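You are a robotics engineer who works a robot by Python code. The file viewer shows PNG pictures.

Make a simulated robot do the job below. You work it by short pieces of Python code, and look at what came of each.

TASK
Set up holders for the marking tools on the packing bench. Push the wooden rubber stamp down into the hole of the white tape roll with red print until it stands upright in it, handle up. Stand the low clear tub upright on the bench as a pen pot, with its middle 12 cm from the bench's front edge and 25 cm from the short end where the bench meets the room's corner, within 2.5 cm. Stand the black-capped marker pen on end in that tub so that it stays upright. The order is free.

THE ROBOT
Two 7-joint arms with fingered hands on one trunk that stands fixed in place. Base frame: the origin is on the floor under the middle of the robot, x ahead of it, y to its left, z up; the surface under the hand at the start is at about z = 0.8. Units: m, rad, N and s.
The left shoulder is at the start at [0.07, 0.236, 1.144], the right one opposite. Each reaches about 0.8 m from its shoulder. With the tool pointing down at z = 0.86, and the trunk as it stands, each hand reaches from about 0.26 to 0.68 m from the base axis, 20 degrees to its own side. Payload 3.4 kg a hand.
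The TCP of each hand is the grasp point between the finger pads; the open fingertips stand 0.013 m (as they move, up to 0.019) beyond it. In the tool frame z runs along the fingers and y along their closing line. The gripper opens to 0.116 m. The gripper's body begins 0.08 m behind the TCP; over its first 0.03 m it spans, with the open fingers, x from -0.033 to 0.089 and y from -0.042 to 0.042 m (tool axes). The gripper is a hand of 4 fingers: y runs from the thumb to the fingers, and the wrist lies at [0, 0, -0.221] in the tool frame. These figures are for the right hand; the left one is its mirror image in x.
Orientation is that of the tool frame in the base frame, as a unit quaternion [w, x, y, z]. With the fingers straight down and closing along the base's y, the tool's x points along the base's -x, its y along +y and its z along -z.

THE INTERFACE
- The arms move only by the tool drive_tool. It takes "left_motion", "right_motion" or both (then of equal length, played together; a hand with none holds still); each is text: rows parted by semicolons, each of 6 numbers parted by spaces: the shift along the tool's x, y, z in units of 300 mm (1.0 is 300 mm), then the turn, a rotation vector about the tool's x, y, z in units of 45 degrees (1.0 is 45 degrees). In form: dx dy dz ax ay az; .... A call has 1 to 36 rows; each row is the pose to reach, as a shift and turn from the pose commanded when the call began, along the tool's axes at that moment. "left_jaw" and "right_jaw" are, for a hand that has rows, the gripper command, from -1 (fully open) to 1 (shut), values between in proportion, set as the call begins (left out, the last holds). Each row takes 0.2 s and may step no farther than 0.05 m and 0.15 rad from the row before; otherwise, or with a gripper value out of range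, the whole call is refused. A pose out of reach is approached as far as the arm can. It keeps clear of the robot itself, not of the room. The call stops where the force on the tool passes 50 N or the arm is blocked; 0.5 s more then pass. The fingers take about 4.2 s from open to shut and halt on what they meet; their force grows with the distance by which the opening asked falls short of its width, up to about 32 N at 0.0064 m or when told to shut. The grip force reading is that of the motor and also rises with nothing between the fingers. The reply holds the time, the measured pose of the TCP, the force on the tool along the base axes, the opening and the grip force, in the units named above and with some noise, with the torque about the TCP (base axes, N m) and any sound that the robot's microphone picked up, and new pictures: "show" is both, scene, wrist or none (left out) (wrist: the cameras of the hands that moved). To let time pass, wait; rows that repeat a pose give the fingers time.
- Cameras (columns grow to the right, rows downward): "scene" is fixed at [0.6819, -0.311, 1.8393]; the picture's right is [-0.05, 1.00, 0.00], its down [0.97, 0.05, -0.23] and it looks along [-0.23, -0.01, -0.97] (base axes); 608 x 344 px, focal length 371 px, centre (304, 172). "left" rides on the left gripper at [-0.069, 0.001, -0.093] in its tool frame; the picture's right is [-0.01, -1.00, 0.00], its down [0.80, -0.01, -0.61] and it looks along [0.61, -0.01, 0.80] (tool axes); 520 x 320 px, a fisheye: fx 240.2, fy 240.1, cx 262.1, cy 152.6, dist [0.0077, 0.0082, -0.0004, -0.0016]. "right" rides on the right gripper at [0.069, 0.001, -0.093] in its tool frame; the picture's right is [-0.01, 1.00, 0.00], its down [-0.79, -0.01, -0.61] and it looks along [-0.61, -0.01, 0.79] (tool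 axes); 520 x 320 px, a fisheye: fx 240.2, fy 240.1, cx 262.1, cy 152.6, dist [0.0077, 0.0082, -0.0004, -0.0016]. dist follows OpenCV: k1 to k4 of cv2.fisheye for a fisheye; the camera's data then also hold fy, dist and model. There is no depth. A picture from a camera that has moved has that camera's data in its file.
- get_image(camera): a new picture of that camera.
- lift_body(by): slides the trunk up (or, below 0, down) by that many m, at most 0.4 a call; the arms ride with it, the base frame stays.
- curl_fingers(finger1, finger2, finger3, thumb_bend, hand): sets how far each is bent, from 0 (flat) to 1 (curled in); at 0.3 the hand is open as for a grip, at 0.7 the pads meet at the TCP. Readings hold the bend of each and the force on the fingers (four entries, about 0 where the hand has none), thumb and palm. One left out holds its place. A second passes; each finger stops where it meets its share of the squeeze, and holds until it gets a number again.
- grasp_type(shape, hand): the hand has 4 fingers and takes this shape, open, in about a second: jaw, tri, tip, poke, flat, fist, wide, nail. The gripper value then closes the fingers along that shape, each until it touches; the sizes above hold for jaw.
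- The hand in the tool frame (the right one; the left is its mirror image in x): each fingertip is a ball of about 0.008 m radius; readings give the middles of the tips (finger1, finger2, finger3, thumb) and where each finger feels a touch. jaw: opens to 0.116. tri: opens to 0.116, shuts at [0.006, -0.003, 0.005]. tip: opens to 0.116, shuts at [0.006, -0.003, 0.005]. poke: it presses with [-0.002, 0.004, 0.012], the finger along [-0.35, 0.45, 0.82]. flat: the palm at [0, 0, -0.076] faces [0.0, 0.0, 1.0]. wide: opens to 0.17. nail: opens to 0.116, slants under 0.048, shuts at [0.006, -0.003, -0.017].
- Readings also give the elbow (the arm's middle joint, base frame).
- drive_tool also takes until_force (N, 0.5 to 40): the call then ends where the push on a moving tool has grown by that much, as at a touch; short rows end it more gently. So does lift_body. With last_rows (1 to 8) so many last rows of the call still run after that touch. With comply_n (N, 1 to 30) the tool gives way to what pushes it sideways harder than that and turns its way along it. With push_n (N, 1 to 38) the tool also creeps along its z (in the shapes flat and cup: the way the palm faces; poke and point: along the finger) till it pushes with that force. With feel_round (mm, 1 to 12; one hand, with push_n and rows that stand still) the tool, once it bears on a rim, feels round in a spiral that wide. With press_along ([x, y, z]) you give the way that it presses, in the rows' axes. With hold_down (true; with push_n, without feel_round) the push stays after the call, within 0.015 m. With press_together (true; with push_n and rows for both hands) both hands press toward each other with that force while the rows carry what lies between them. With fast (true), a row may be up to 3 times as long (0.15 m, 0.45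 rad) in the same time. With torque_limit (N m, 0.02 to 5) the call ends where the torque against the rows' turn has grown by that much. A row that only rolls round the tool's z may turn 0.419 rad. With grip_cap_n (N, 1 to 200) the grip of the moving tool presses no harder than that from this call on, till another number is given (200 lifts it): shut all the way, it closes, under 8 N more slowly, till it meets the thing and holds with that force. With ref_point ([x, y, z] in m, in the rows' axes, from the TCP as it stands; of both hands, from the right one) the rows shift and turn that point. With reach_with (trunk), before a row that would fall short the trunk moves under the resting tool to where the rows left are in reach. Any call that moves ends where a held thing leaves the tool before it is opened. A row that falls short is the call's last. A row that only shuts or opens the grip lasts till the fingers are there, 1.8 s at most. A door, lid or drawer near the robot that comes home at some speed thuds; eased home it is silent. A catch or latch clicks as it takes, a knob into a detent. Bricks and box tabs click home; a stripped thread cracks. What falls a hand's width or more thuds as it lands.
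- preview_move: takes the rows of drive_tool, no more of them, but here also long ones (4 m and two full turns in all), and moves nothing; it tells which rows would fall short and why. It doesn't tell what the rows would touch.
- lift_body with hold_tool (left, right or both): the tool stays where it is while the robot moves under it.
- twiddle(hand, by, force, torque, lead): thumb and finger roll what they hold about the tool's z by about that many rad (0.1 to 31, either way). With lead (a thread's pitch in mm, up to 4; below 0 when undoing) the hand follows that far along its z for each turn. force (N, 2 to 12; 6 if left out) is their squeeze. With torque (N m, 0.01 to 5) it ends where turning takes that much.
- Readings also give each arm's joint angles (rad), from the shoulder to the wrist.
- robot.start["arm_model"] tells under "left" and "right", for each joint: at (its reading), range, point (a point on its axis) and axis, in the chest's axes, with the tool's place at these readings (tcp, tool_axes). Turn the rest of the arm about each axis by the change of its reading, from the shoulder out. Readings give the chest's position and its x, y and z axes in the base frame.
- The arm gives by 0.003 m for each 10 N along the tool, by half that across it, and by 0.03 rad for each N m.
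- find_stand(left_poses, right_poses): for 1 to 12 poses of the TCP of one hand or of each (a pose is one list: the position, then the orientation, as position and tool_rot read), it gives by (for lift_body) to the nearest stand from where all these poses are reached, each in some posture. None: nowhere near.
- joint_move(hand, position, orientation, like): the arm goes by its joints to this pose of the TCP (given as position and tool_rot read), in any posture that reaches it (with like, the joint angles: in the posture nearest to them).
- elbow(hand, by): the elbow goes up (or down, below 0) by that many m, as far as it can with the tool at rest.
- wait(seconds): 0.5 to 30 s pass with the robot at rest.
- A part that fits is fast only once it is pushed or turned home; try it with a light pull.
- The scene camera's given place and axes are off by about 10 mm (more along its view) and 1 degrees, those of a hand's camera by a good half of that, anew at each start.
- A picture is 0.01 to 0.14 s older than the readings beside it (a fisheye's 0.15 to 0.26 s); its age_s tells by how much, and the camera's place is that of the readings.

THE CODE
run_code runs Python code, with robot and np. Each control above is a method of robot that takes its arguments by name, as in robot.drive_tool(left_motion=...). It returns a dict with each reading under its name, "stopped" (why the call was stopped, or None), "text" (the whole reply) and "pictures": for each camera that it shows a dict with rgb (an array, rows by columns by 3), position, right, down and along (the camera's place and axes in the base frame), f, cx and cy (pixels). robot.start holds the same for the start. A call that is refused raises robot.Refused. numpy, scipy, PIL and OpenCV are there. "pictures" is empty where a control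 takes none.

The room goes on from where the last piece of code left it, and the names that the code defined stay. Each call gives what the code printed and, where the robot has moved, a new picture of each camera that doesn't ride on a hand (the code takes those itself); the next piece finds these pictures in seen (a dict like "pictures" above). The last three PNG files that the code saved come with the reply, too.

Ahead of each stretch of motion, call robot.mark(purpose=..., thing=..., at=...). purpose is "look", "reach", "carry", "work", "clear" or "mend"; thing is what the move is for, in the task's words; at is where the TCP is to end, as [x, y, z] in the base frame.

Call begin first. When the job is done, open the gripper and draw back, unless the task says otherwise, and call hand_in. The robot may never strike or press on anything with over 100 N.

Request:
begin()

```text
The code runs in /workdir/runs/start0.
time_s: 0.0
left_position: [0.4729, -0.0423, 1.2114]
left_tool_rot: [-0.001, -0.001, 1.0, 0.0]
left_force: [-0.5, 0.3, -0.3]
left_ft_torque: [-0.01, -0.02, -0.01]
left_opening: 0.1159
left_grasp_force: 0.0
left_shape: jaw
left_bend: [0.3, 0.3, 0.3, 0.3]
left_finger forces: [0.0, 0.1, 0.0, 0.1, 0.0, 0.1]
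left_fingertips: [[-0.0192, 0.066, 0.0047], [0.0191, 0.0663, 0.0051], [0.0197, -0.066, 0.0051], [-0.0187, -0.0663, 0.0048]]
left_joint angles: [2.166, -0.175, -1.489, 0.641, -1.169, 2.009, -0.641]
left_elbow: [0.2856, 0.161, 1.295]
right_position: [0.3749, -0.4301, 1.1289]
right_tool_rot: [-0.001, 0.0, 1.0, 0.001]
right_force: [1.0, 0.5, -0.6]
right_ft_torque: [0.02, 0.0, 0.0]
right_opening: 0.116
right_grasp_force: 0.1
right_shape: jaw
right_bend: [0.3, 0.3, 0.3, 0.3]
right_finger forces: [0.0, 0.0, 0.0, 0.0, 0.1, 0.0]
right_fingertips: [[0.0185, 0.0651, 0.0047], [-0.019, 0.0663, 0.0045], [-0.0193, -0.0661, 0.0044], [0.0193, -0.0663, 0.0051]]
right_joint angles: [0.136, 2.039, 0.185, 1.758, -1.042, 1.78, 1.827]
right_elbow: [0.0832, -0.4783, 1.2738]
trunk travel left (down, up): [-0.651, 0.289]
chest position: [0.0017, -0.0021, 1.1443]
chest axes: [[1.0, 0.0, -0.0023], [0.0, 1.0, 0.0018], [0.0023, -0.0018, 1.0]]
at 0 s; pictures: scene
```

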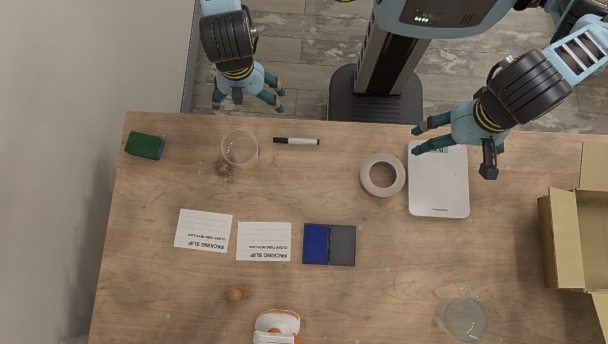

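```python
from PIL import Image
import cv2
print(robot.start.keys())
print(robot.start['pictures'].keys())
p=robot.start['pictures']['scene']
print({k:v for k,v in p.items() if k!='rgb'})
im=Image.fromarray(p['rgb']); im.resize((1824,1032),Image.LANCZOS).save('s.png')
for c in ['left','right']:
    r=robot.get_image(camera=c)
    q=r['pictures'][c]
    print({k:v for k,v in q.items() if k!='rgb'})
    Image.fromarray(q['rgb']).resize((1560,960),Image.LANCZOS).save(c+'.png')
print(robot.start['arm_model'])
```

```text
dict_keys(['stopped', 'text', 'time_s', 'left_position', 'left_tool_rot', 'left_force', 'left_ft_torque', 'left_opening', 'left_grasp_force', 'left_shape', 'left_bend', 'left_finger forces', 'left_fingertips', 'left_joint angles', 'left_elbow', 'right_position', 'right_tool_rot', 'right_force', 'right_ft_torque', 'right_opening', 'right_grasp_force', 'right_shape', 'right_bend', 'right_finger forces', 'right_fingertips', 'right_joint angles', 'right_elbow', 'trunk travel left (down, up)', 'chest position', 'chest axes', 'pictures', 'arm_model'])
dict_keys(['scene', 'right', 'left'])
{'position': array([ 0.6819, -0.311 ,  1.8393]), 'right': array([-0.0492,  0.9988,  0.    ]), 'down': array([ 0.9728,  0.0479, -0.2268]), 'along': array([-0.2265, -0.0112, -0.9739]), 'f': 370.8, 'cx': 304.0, 'cy': 172.0, 'age_s': 0.051}
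{'position': array([ 0.5426, -0.0412,  1.3035]), 'right': array([ 0.0098, -1.    , -0.001 ]), 'down': array([-0.7945, -0.0084,  0.6072]), 'along': array([-0.6071, -0.0051, -0.7946]), 'f': 240.2, 'cx': 262.1, 'cy': 152.6, 'fy': 240.1, 'dist': array([ 0.0077,  0.0082, -0.0004, -0.0016]), 'model': 'fisheye', 'age_s': 0.238}
{'position': array([ 0.3058, -0.4278,  1.2219]), 'right': array([9.600e-03, 9.999e-01, 4.000e-04]), 'down': array([ 0.7955, -0.0079,  0.6059]), 'along': array([ 0.6059, -0.0055, -0.7955]), 'f': 240.2, 'cx': 262.1, 'cy': 152.6, 'fy': 240.1, 'dist': array([ 0.0077,  0.0082, -0.0004, -0.0016]), 'model': 'fisheye', 'age_s': 0.225}
{'left': {'at': [2.16665, -0.17366, -1.48894, 0.64036, -1.17007, 2.00922, -0.64106], 'range': [[-1.15192, 2.96706], [-0.40143, 2.56563], [-2.56563, 2.56563], [0.03491, 2.51327], [-2.86234, 2.86234], [-2.00713, 2.00713], [-3.00197, 3.00197]], 'point': [[0.0674, 0.1713, -0.0001], [0.0674, 0.2382, -0.0002], [0.1342, 0.2241, 0.0453], [0.2846, 0.1631, 0.1508], [0.3553, 0.1123, 0.2025], [0.4668, -0.0371, 0.291], [0.467, -0.0373, 0.236]], 'axis': [[0.0, -1.0, 0.0018], [-0.5631, 0.0015, 0.8264], [-0.814, 0.1718, -0.5549], [0.5495, -0.082, -0.8314], [-0.5402, 0.7243, -0.4285], [0.8012, 0.5984, 0.0013], [-0.0037, 0.0028, 1.0]], 'slides': [False, False, False, False, False, False, False], 'tcp': [0.4676, -0.0377, 0.0696], 'tool_axes': [[-1.0, -0.0004, -0.0037], [-0.0004, 1.0, -0.0028], [0.0037, -0.0028, -1.0]]}, 'right': {'at': [0.13579, 2.03802, 0.18553, 1.75737, -1.04266, 1.77936, 1.82736], 'range': [[-1.15192, 2.96706], [-0.40143, 2.56563], [-2.56563, 2.56563], [0.03491, 2.51327], [-2.86234, 2.86234], [-2.00713, 2.00713], [-3.00197, 3.00197]], 'point': [[0.0674, -0.1671, 0.0006], [0.0674, -0.234, 0.0007], [0.0623, -0.3072, 0.0374], [0.0777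, -0.4756, 0.1317], [0.1729, -0.4762, 0.1663], [0.3681, -0.4251, 0.2096], [0.3683, -0.4252, 0.1546]], 'axis': [[0.0, -1.0, 0.0018], [-0.9905, -0.0002, -0.1376], [-0.062, -0.892, 0.4477], [-0.3034, 0.4442, 0.843], [0.9458, 0.2476, 0.21], [-0.2526, 0.9676, -0.003], [0.0035, -0.0022, -1.0]], 'slides': [False, False, False, False, False, False, False], 'tcp': [0.3689, -0.4256, -0.0118], 'tool_axes': [[-1.0, 0.0011, -0.0035], [0.0011, 1.0, -0.0022], [0.0035, -0.0022, -1.0]]}}
at 0 s; pictures: s.png, left.png, right.png
```

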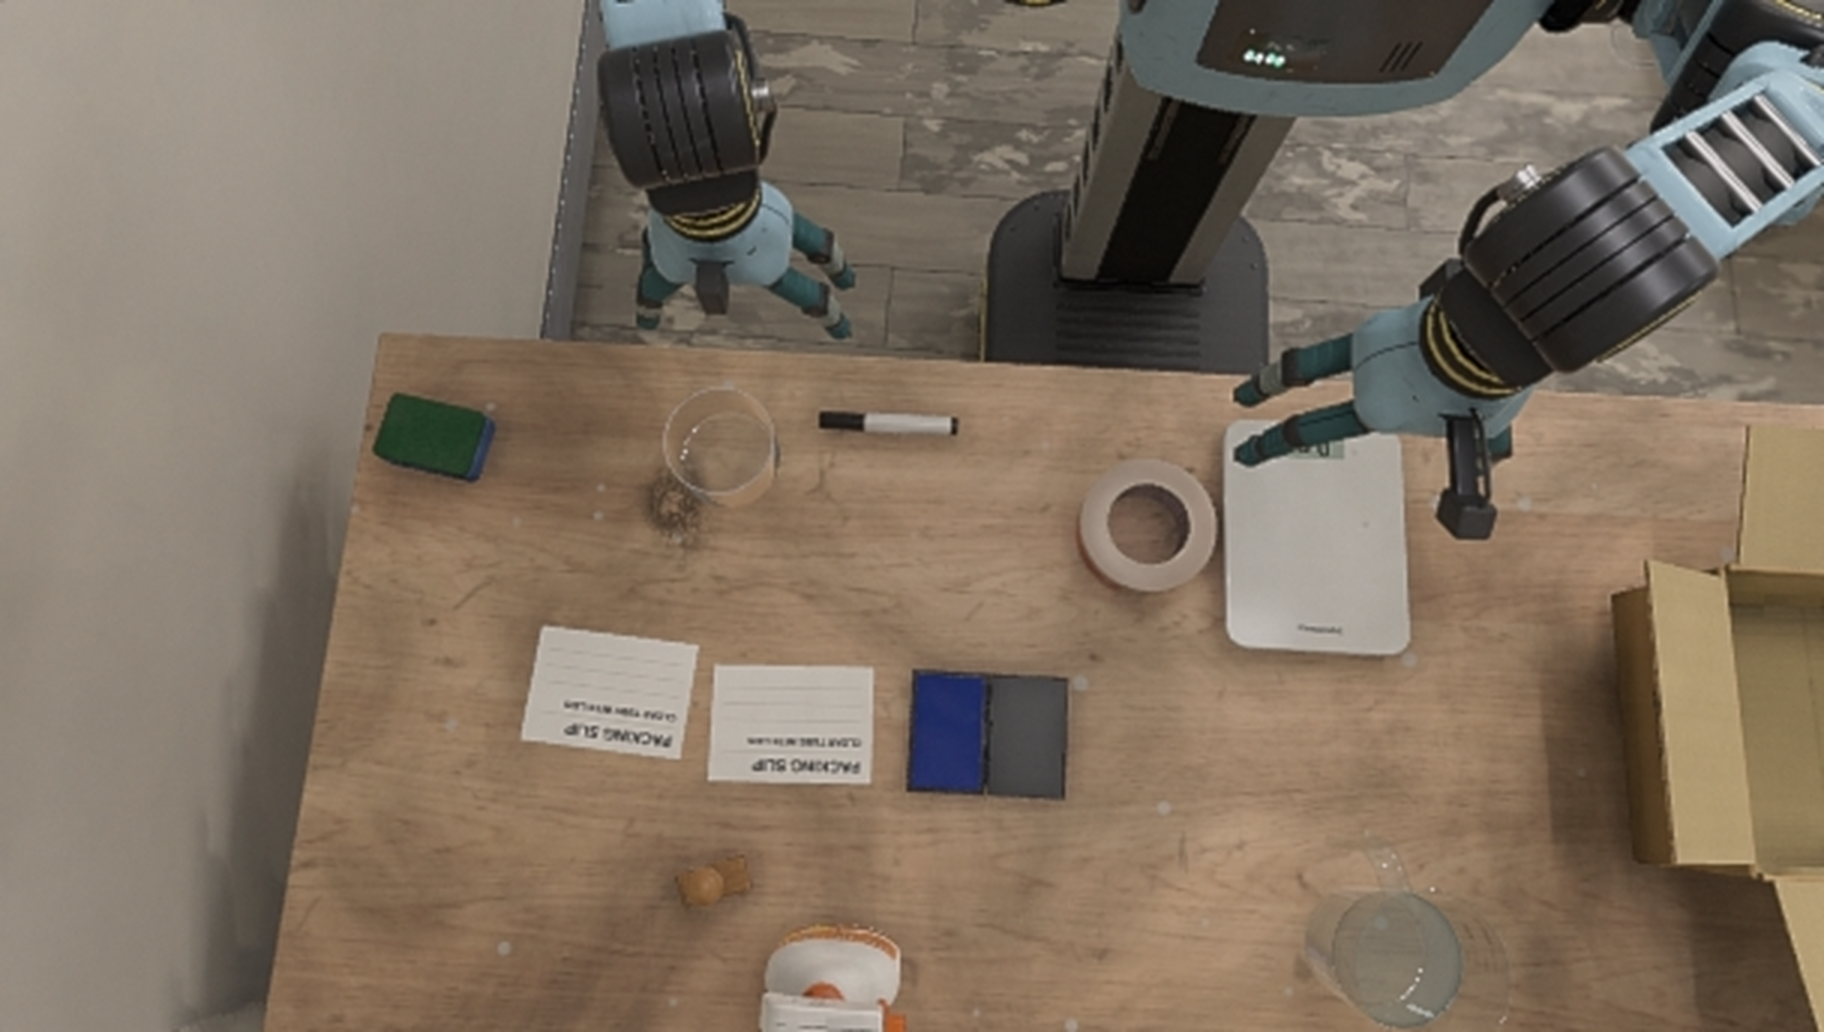

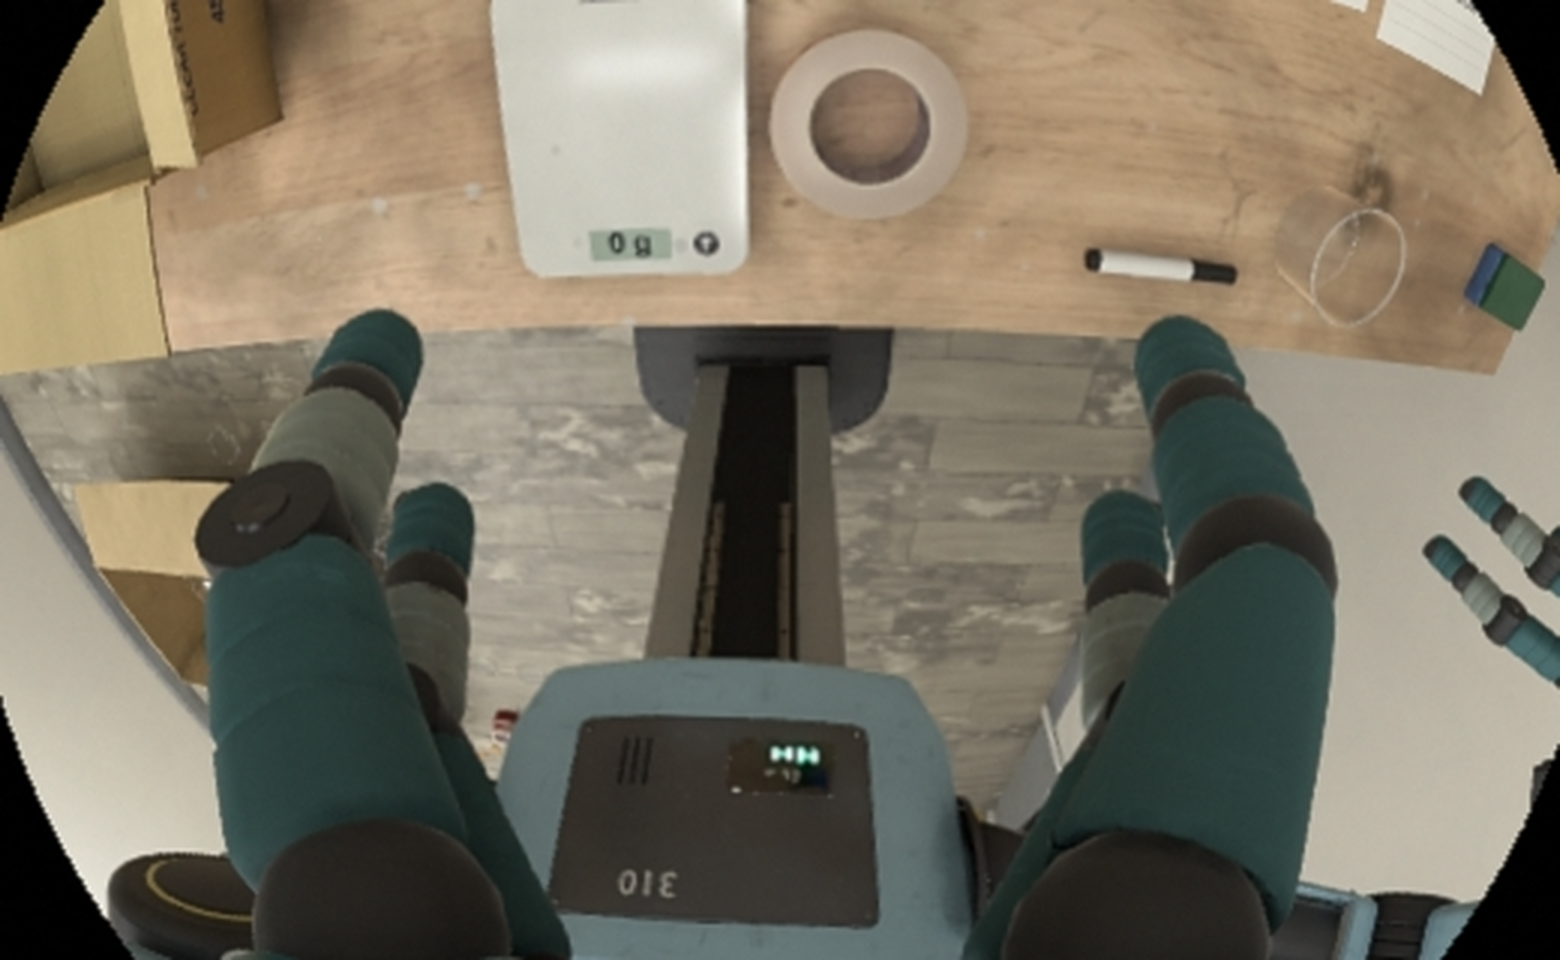

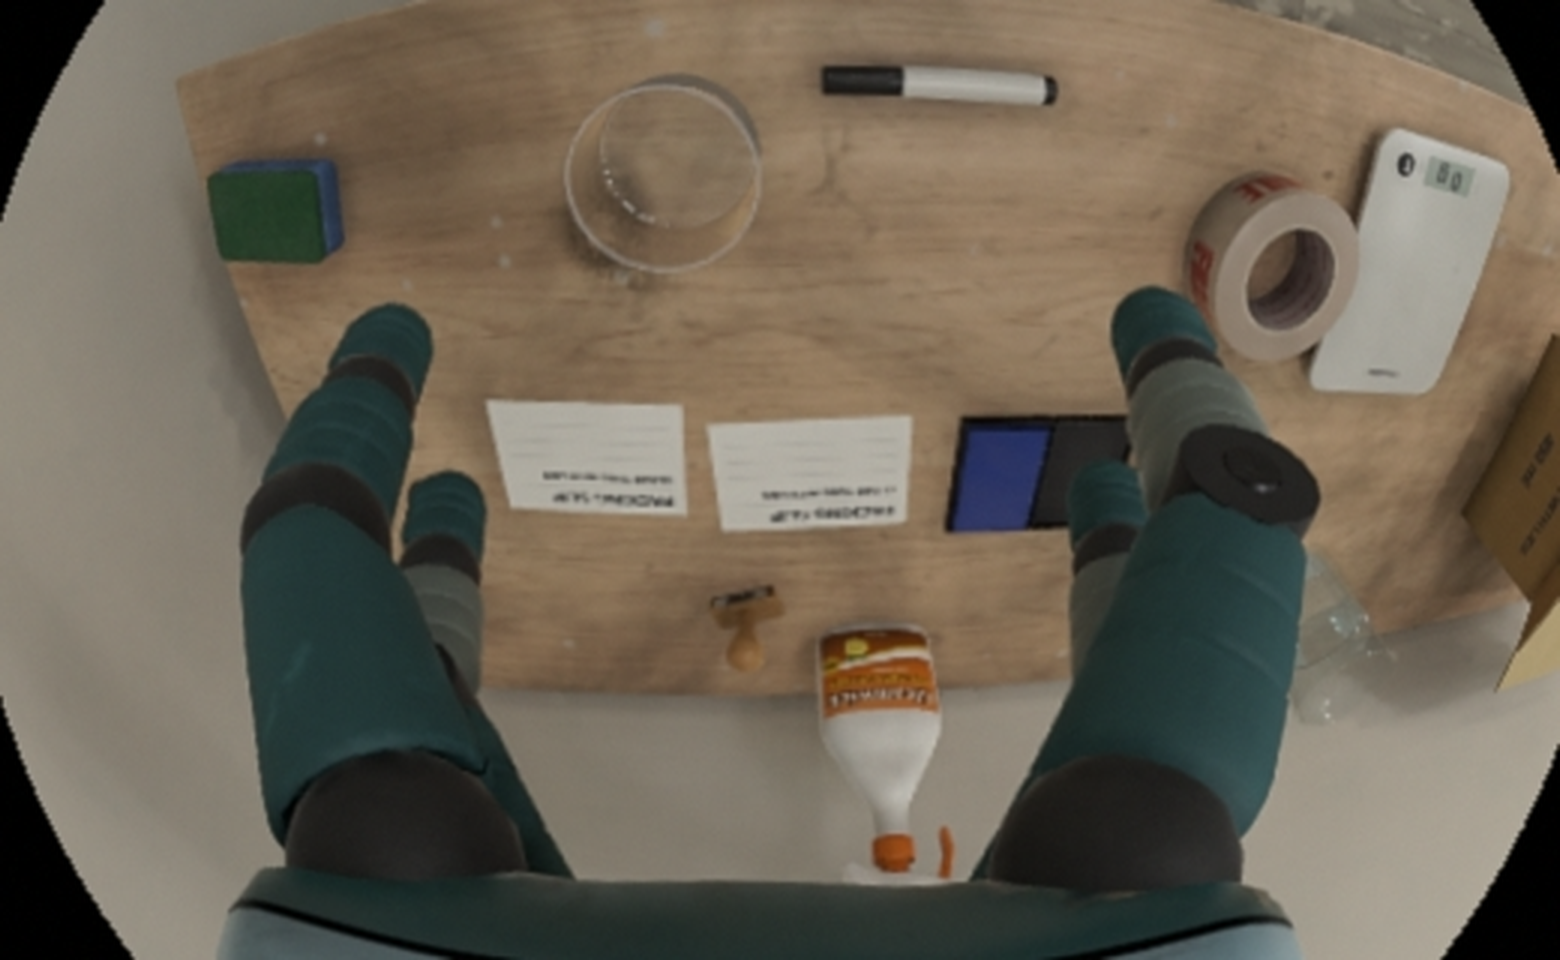

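```python
from scipy.spatial.transform import Rotation as Rot
def ray(p,u,v):
    if p.get('model')=='fisheye':
        K=np.array([[p['f'],0,p['cx']],[0,p['fy'],p['cy']],[0,0,1.]])
        xd=(u-p['cx'])/p['f']; yd=(v-p['cy'])/p['fy']
        td=np.hypot(xd,yd); th=td; k=p['dist']
        for i in range(20):
            th=td/(1+k[0]*th**2+k[1]*th**4+k[2]*th**6+k[3]*th**8)
        s=np.sin(th)/max(td,1e-9)
        d=p['right']*xd*s+p['down']*yd*s+p['along']*np.cos(th)
    else:
        d=p['right']*(u-p['cx'])/p['f']+p['down']*(v-p['cy'])/p['f']+p['along']
    return np.array(p['position']),d/np.linalg.norm(d)
def onz(p,u,v,z):
    o,d=ray(p,u,v); return o+d*(z-o[2])/d[2]
def proj(p,X):
    X=np.atleast_2d(X)-p['position']
    x=X@p['right']; y=X@p['down']; z=X@p['along']
    if p.get('model')=='fisheye':
        r=np.hypot(x,y); th=np.arctan2(r,z); k=p['dist']
        td=th*(1+k[0]*th**2+k[1]*th**4+k[2]*th**6+k[3]*th**8)
        return np.c_[p['cx']+p['f']*td*x/np.maximum(r,1e-9),p['cy']+p['fy']*td*y/np.maximum(r,1e-9)]
    return np.c_[p['cx']+p['f']*x/z,p['cy']+p['f']*y/z]
def tri(obs):
    A=np.zeros((3,3));b=np.zeros(3)
    rs=[ray(*o) for o in obs]
    for o,d in rs:
        M=np.eye(3)-np.outer(d,d);A+=M;b+=M@o
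    X=np.linalg.solve(A,b)
    return X,[round(float(np.linalg.norm(np.cross(X-o,d))),4) for o,d in rs]
def grab(c,n=6):
    ps=[robot.get_image(camera=c)['pictures'][c] for i in range(n)]
    p=dict(ps[-1]); p['rgb']=np.mean([q['rgb'].astype(float) for q in ps],0).round().astype(np.uint8)
    for k in ['position','right','down','along']: p[k]=np.mean([q[k] for q in ps],0)
    return p
def crop(p,box,s,name=None,pts=None,gain=False):
    im=Image.fromarray(p['rgb']).crop(box).resize(((box[2]-box[0])*s,(box[3]-box[1])*s),Image.BICUBIC)
    a=np.array(im)
    if gain:
        f=a.astype(float); lo,hi=np.percentile(f,0.5),np.percentile(f,99.8); a=np.clip((f-lo)/(hi-lo)*255,0,255).astype(np.uint8)
    a=np.ascontiguousarray(a)
    for u in range((box[0]//10+1)*10,box[2],10):
        x=int((u-box[0]+.5)*s); cv2.line(a,(x,0),(x,8),(255,255,0),1); cv2.putText(a,str(u),(x-12,22),0,0.4,(255,255,0),1)
    for v in range((box[1]//10+1)*10,box[3],10):
        y=int((v-box[1]+.5)*s); cv2.line(a,(0,y),(8,y),(255,255,0),1); cv2.putText(a,str(v),(10,y+4),0,0.4,(255,255,0),1)
    if pts is not None:
        for u,v in proj(p,pts):
            cv2.circle(a,(int((u-box[0]+.5)*s),int((v-box[1]+.5)*s)),2,(0,255,0),-1)
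    if name: Image.fromarray(a).save(name)
    return a
np.set_printoptions(precision=4,suppress=True)
S0=grab('scene');L0=grab('left');R0=grab('right')
crop(S0,(205,115,335,190),12,'a.png',gain=True)
crop(R0,(175,10,365,105),9,'b.png',gain=True)
crop(L0,(350,45,520,135),10,'c.png',gain=True)
print(robot.get_image(camera='scene')['text'])
```

```text
taken
at 0 s; pictures: a.png, b.png, c.png
```

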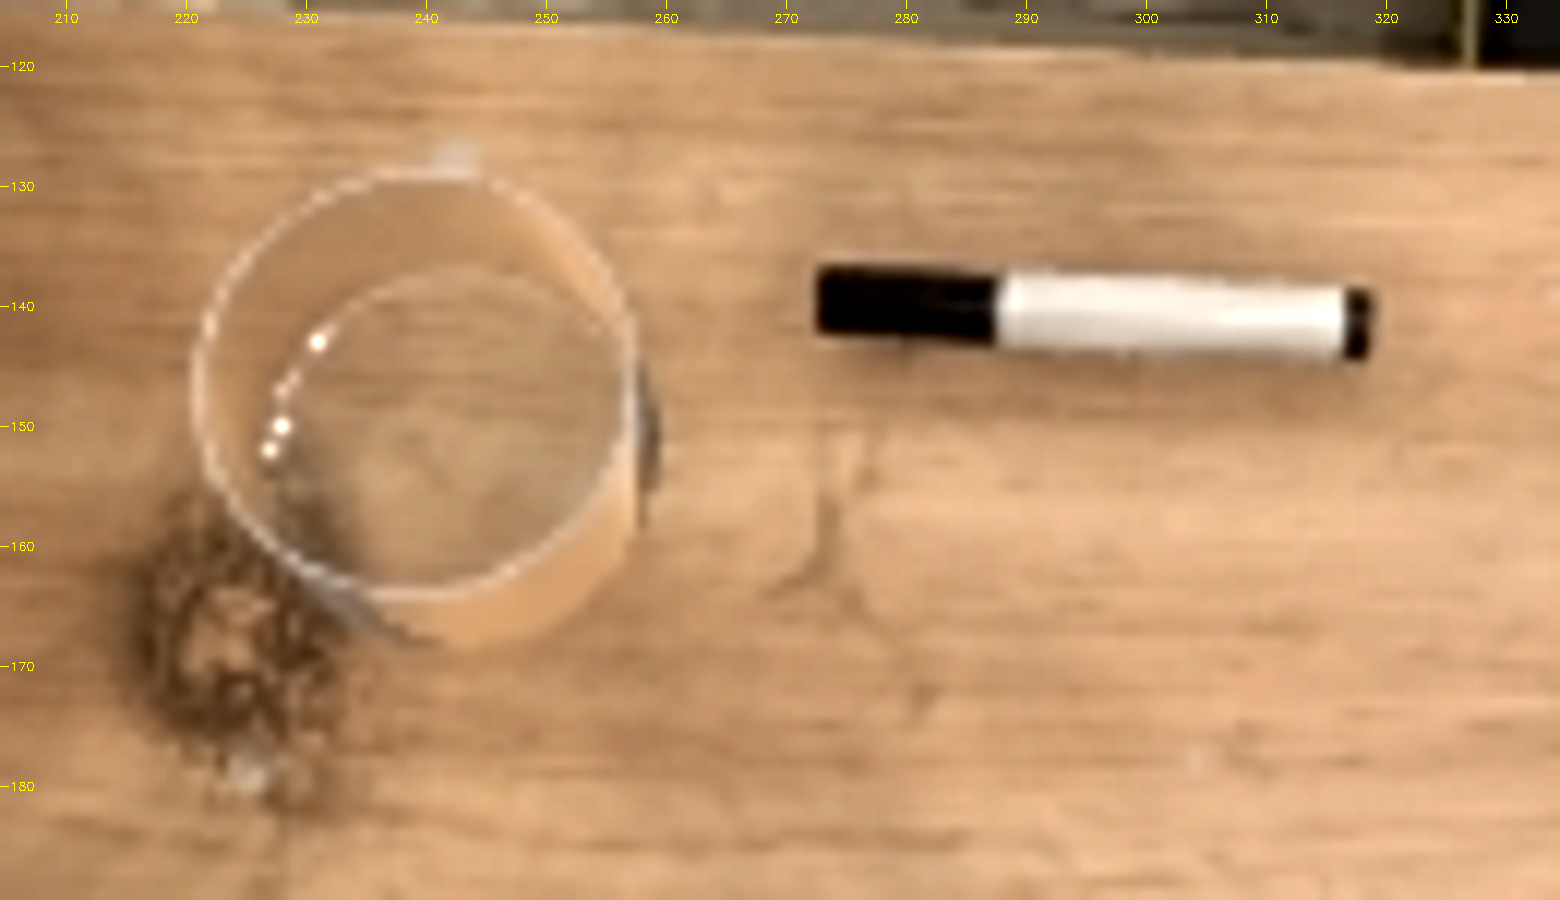

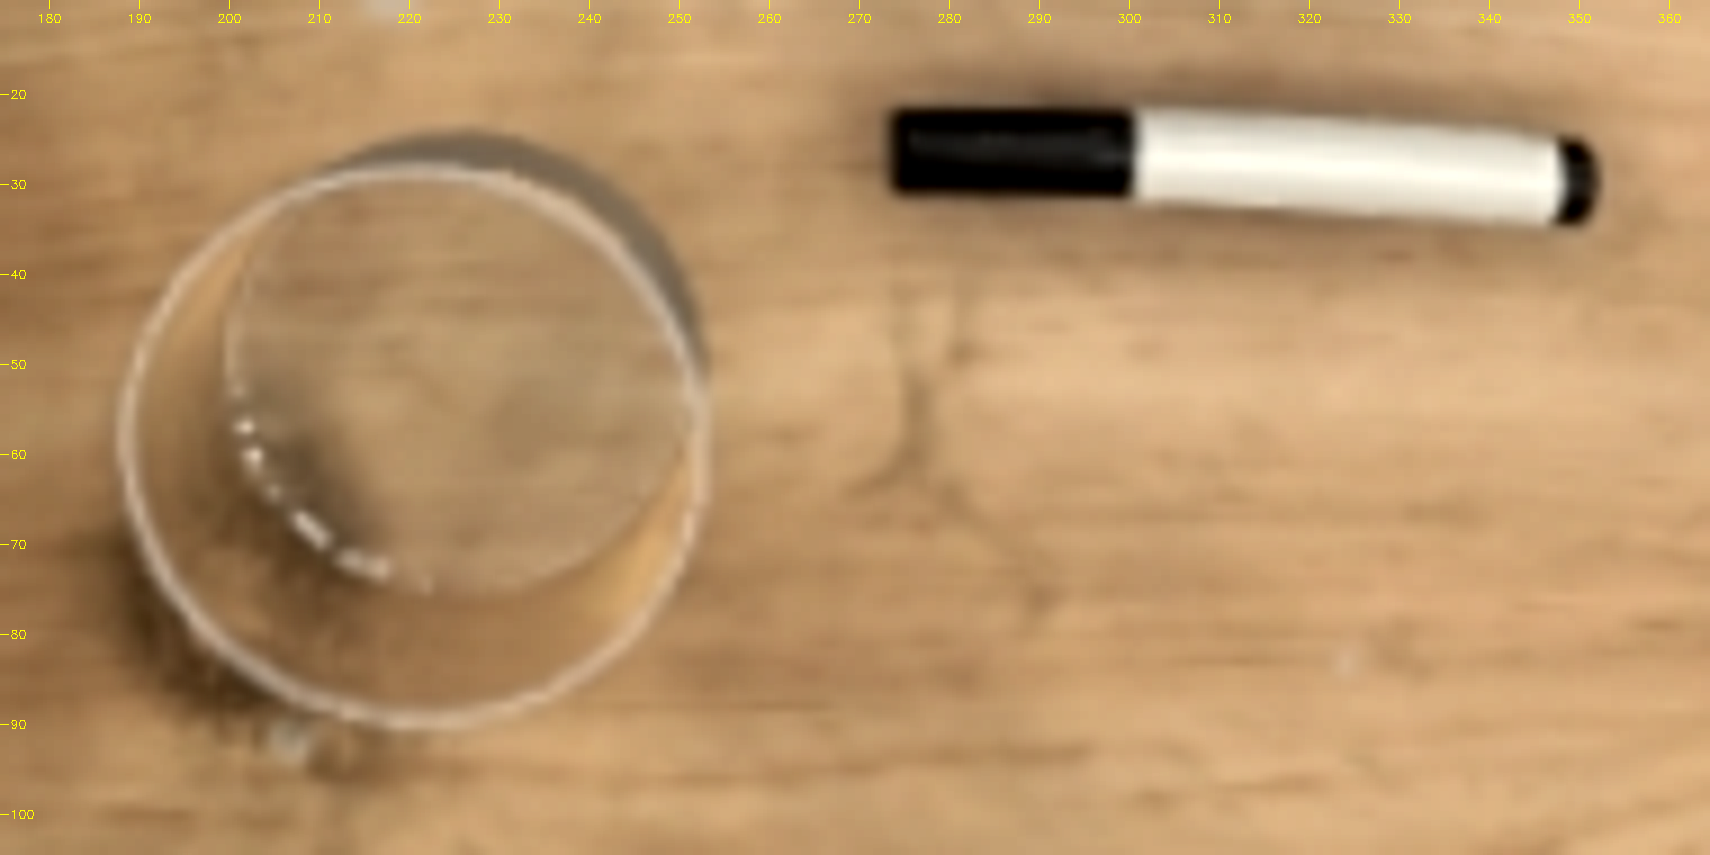

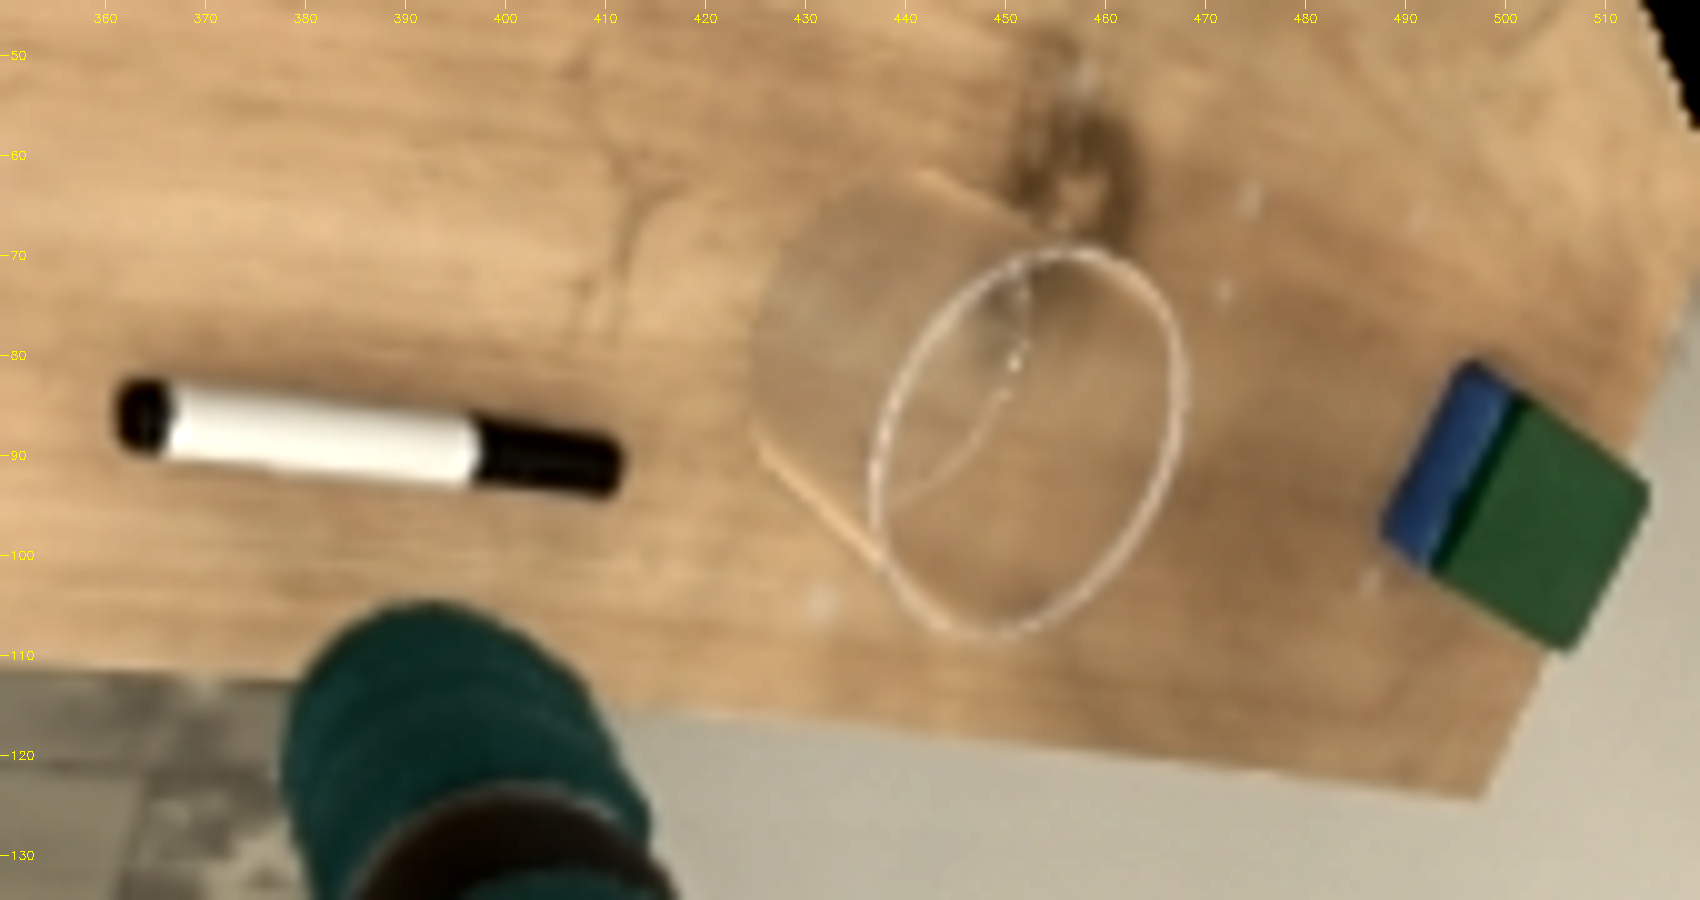

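```python
a=crop(S0,(215,275,265,315),16,gain=True); b=crop(R0,(225,188,275,228),16,gain=True)
Image.fromarray(np.hstack([a,b])).save('a.png')
a=crop(S0,(350,140,420,210),9,gain=True); b=crop(R0,(388,54,458,124),9,gain=True); c=crop(L0,(255,5,325,75),9,gain=True)
Image.fromarray(np.hstack([a,b,c])).save('b.png')
a=crop(S0,(110,100,180,170),9,gain=True); b=crop(R0,(50,20,120,90),9,gain=True); c=crop(L0,(450,65,520,135),9,gain=True)
Image.fromarray(np.hstack([a,b,c])).save('c.png')
print('cap end',tri([(S0,272.5,139.4),(R0,273.5,26.5),(L0,411.5,91.2)]))
print('cap/white',tri([(S0,287.6,140.2),(R0,300.7,26.6),(L0,397,89.6)]))
print('white/plug',tri([(S0,316.4,141.3),(R0,347.8,29.6),(L0,366.4,86.3)]))
print('rim',tri([(S0,239,146.5),(R0,220.5,59),(L0,452.3,88.7)]))
print('spot',tri([(S0,242.2,127.7),(R0,217.5,9),(L0,431.5,104.7)]))
print('spot',tri([(S0,225.2,179),(R0,206.7,92),(L0,457.6,52.5)]))
```

```text
cap end (array([ 0.3566, -0.4133,  0.8126]), [0.0079, 0.0041, 0.0049])
cap/white (array([ 0.3562, -0.3689,  0.8129]), [0.0078, 0.0043, 0.005])
white/plug (array([ 0.3553, -0.2857,  0.8112]), [0.0079, 0.0035, 0.0056])
rim (array([ 0.3981, -0.4969,  0.8638]), [0.0088, 0.0056, 0.0043])
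spot (array([ 0.322 , -0.506 ,  0.7996]), [0.0091, 0.0054, 0.0042])
spot (array([ 0.4787, -0.5401,  0.8013]), [0.0092, 0.0052, 0.0052])
at 0 s; pictures: a.png, b.png, c.png
```

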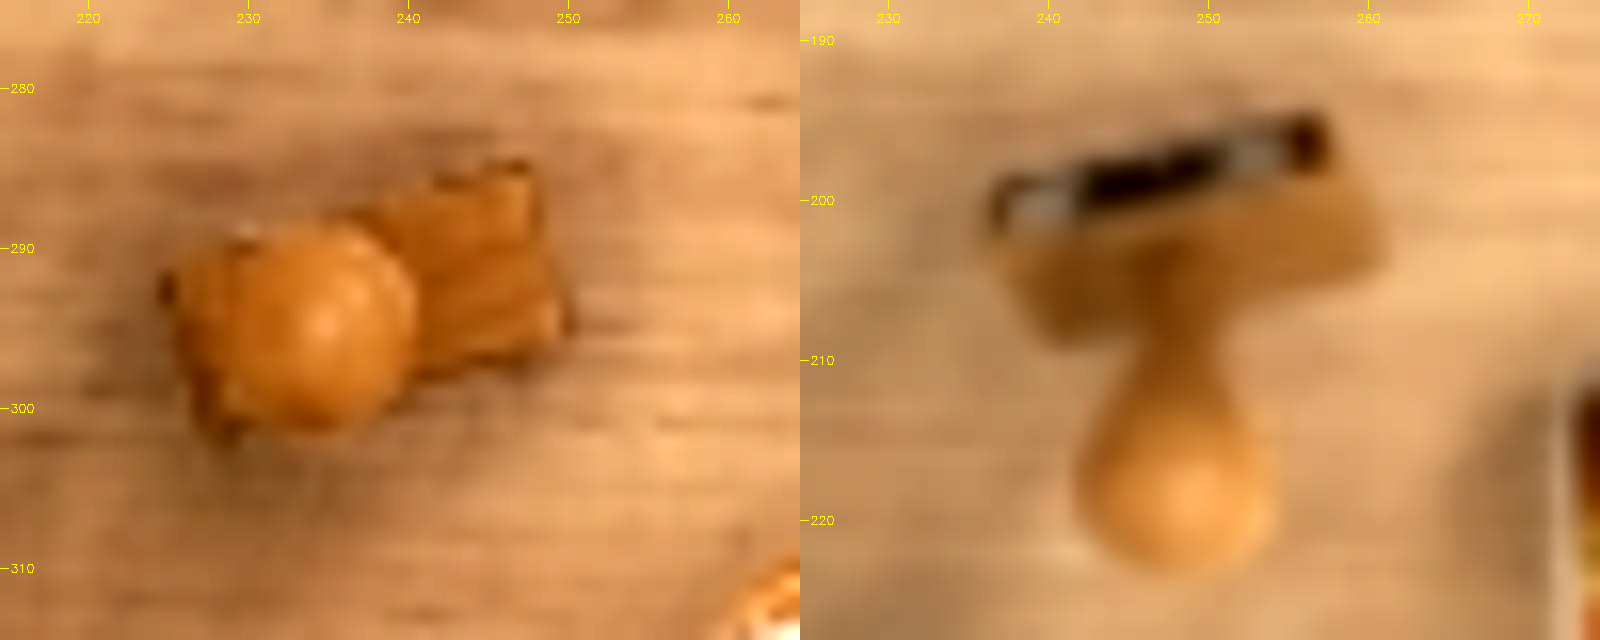

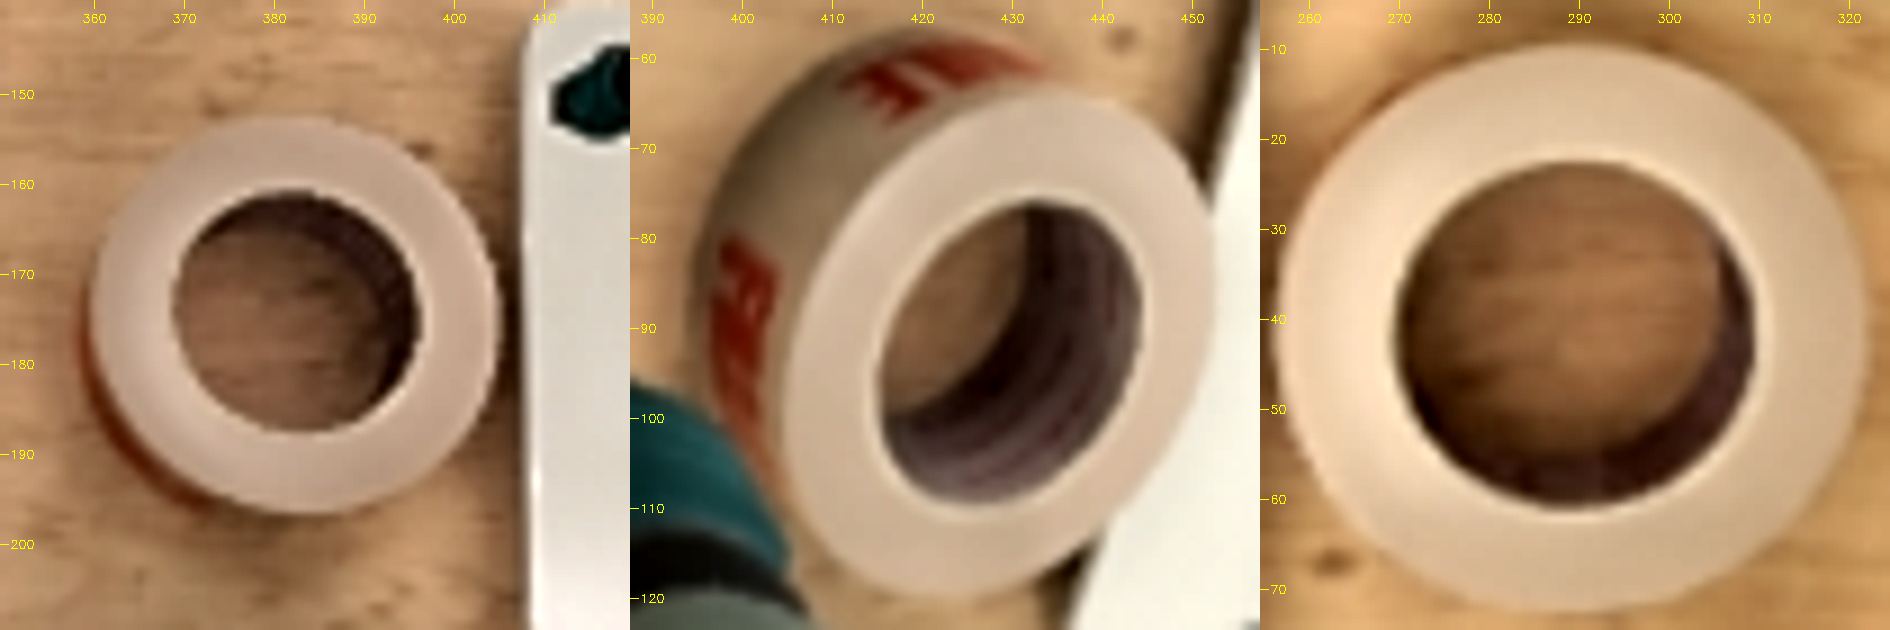

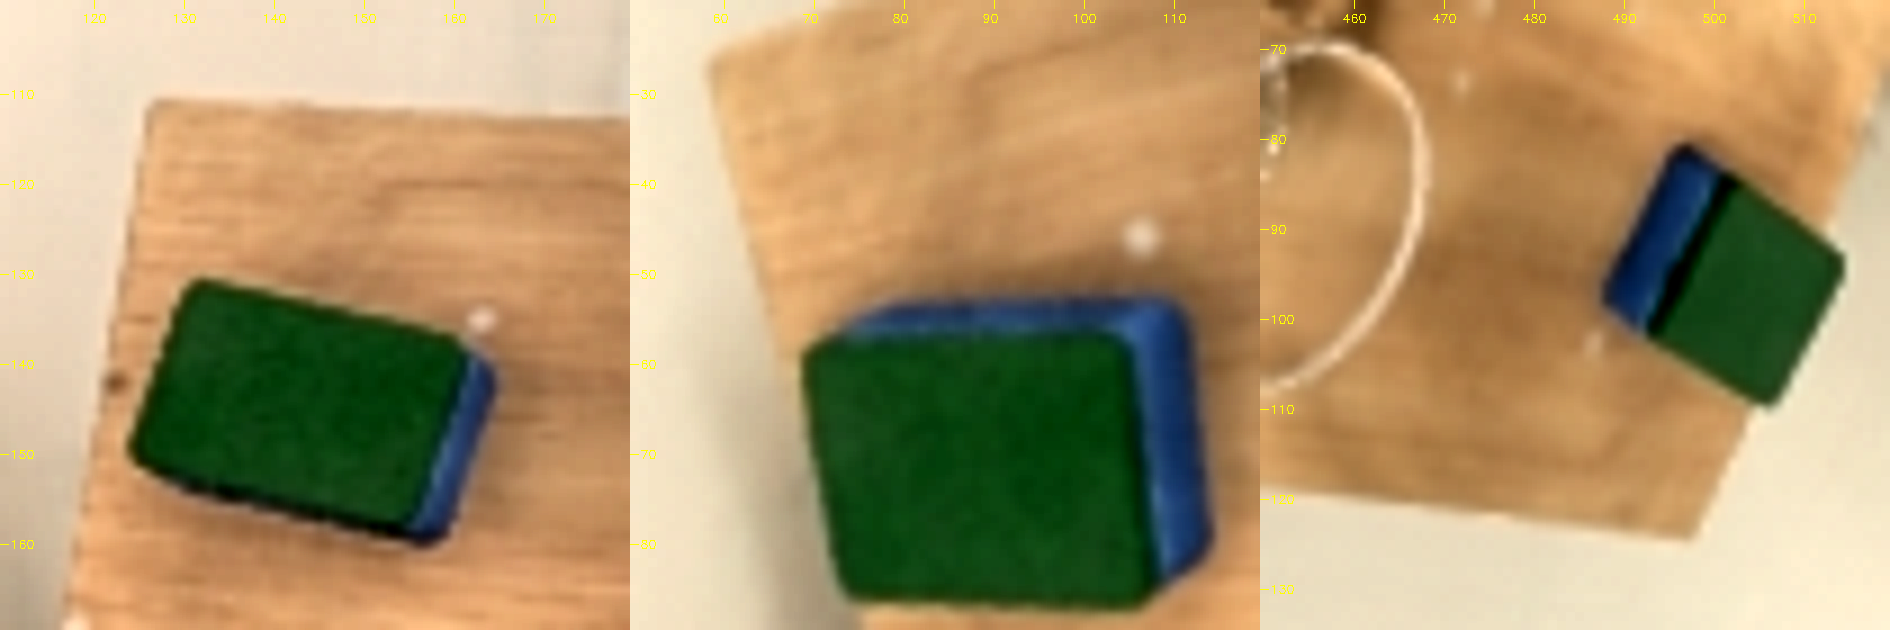

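```python
def Rq(q): return Rot.from_quat([q[1],q[2],q[3],q[0]])
def tips(r,h): return np.array(r[h+'_position'])+Rq(r[h+'_tool_rot']).apply(np.array(r[h+'_fingertips']))
st=robot.start
TR=tips(st,'right');TL=tips(st,'left')
a=crop(S0,(200,75,300,125),10,pts=TR,gain=True); b=crop(S0,(400,112,460,162),10,pts=TL,gain=True)
c=crop(L0,(460,150,520,200),10,pts=TR,gain=True); d=crop(L0,(420,0,520,50),10,gain=True)
Image.fromarray(np.vstack([np.hstack([a,b]),np.hstack([c,d])])).save('a.png')
a=crop(R0,(100,90,180,200),6,pts=TR,gain=True); b=crop(R0,(340,90,420,200),6,pts=TR,gain=True)
c=crop(L0,(95,90,175,200),6,pts=TL,gain=True); d=crop(L0,(345,90,425,200),6,pts=TL,gain=True)
Image.fromarray(np.hstack([a,b,c,d])).save('b.png')
a=crop(S0,(165,200,365,275),8,gain=True); b=crop(R0,(155,120,355,195),8,gain=True)
Image.fromarray(np.vstack([a,b])).save('c.png')
print(proj(R0,TR),proj(L0,TL),proj(S0,TR),proj(S0,TL),proj(L0,TR))
```

```text
[[388.8048 113.8605]
 [372.8404 170.6243]
 [148.1121 172.3906]
 [128.1448 114.5859]] [[131.3958 114.3855]
 [149.9807 171.5027]
 [374.1421 173.6948]
 [394.694  117.2235]] [[285.758   96.4091]
 [285.2366 113.3192]
 [221.0485 110.5204]
 [222.8682  93.3123]] [[498.4421 157.7096]
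 [496.988  137.155 ]
 [422.9687 133.526 ]
 [423.3905 154.052 ]] [[479.1242 180.8114]
 [490.7638 161.255 ]
 [529.0913 160.2116]
 [518.166  176.9988]]
at 0 s; pictures: a.png, b.png, c.png
```

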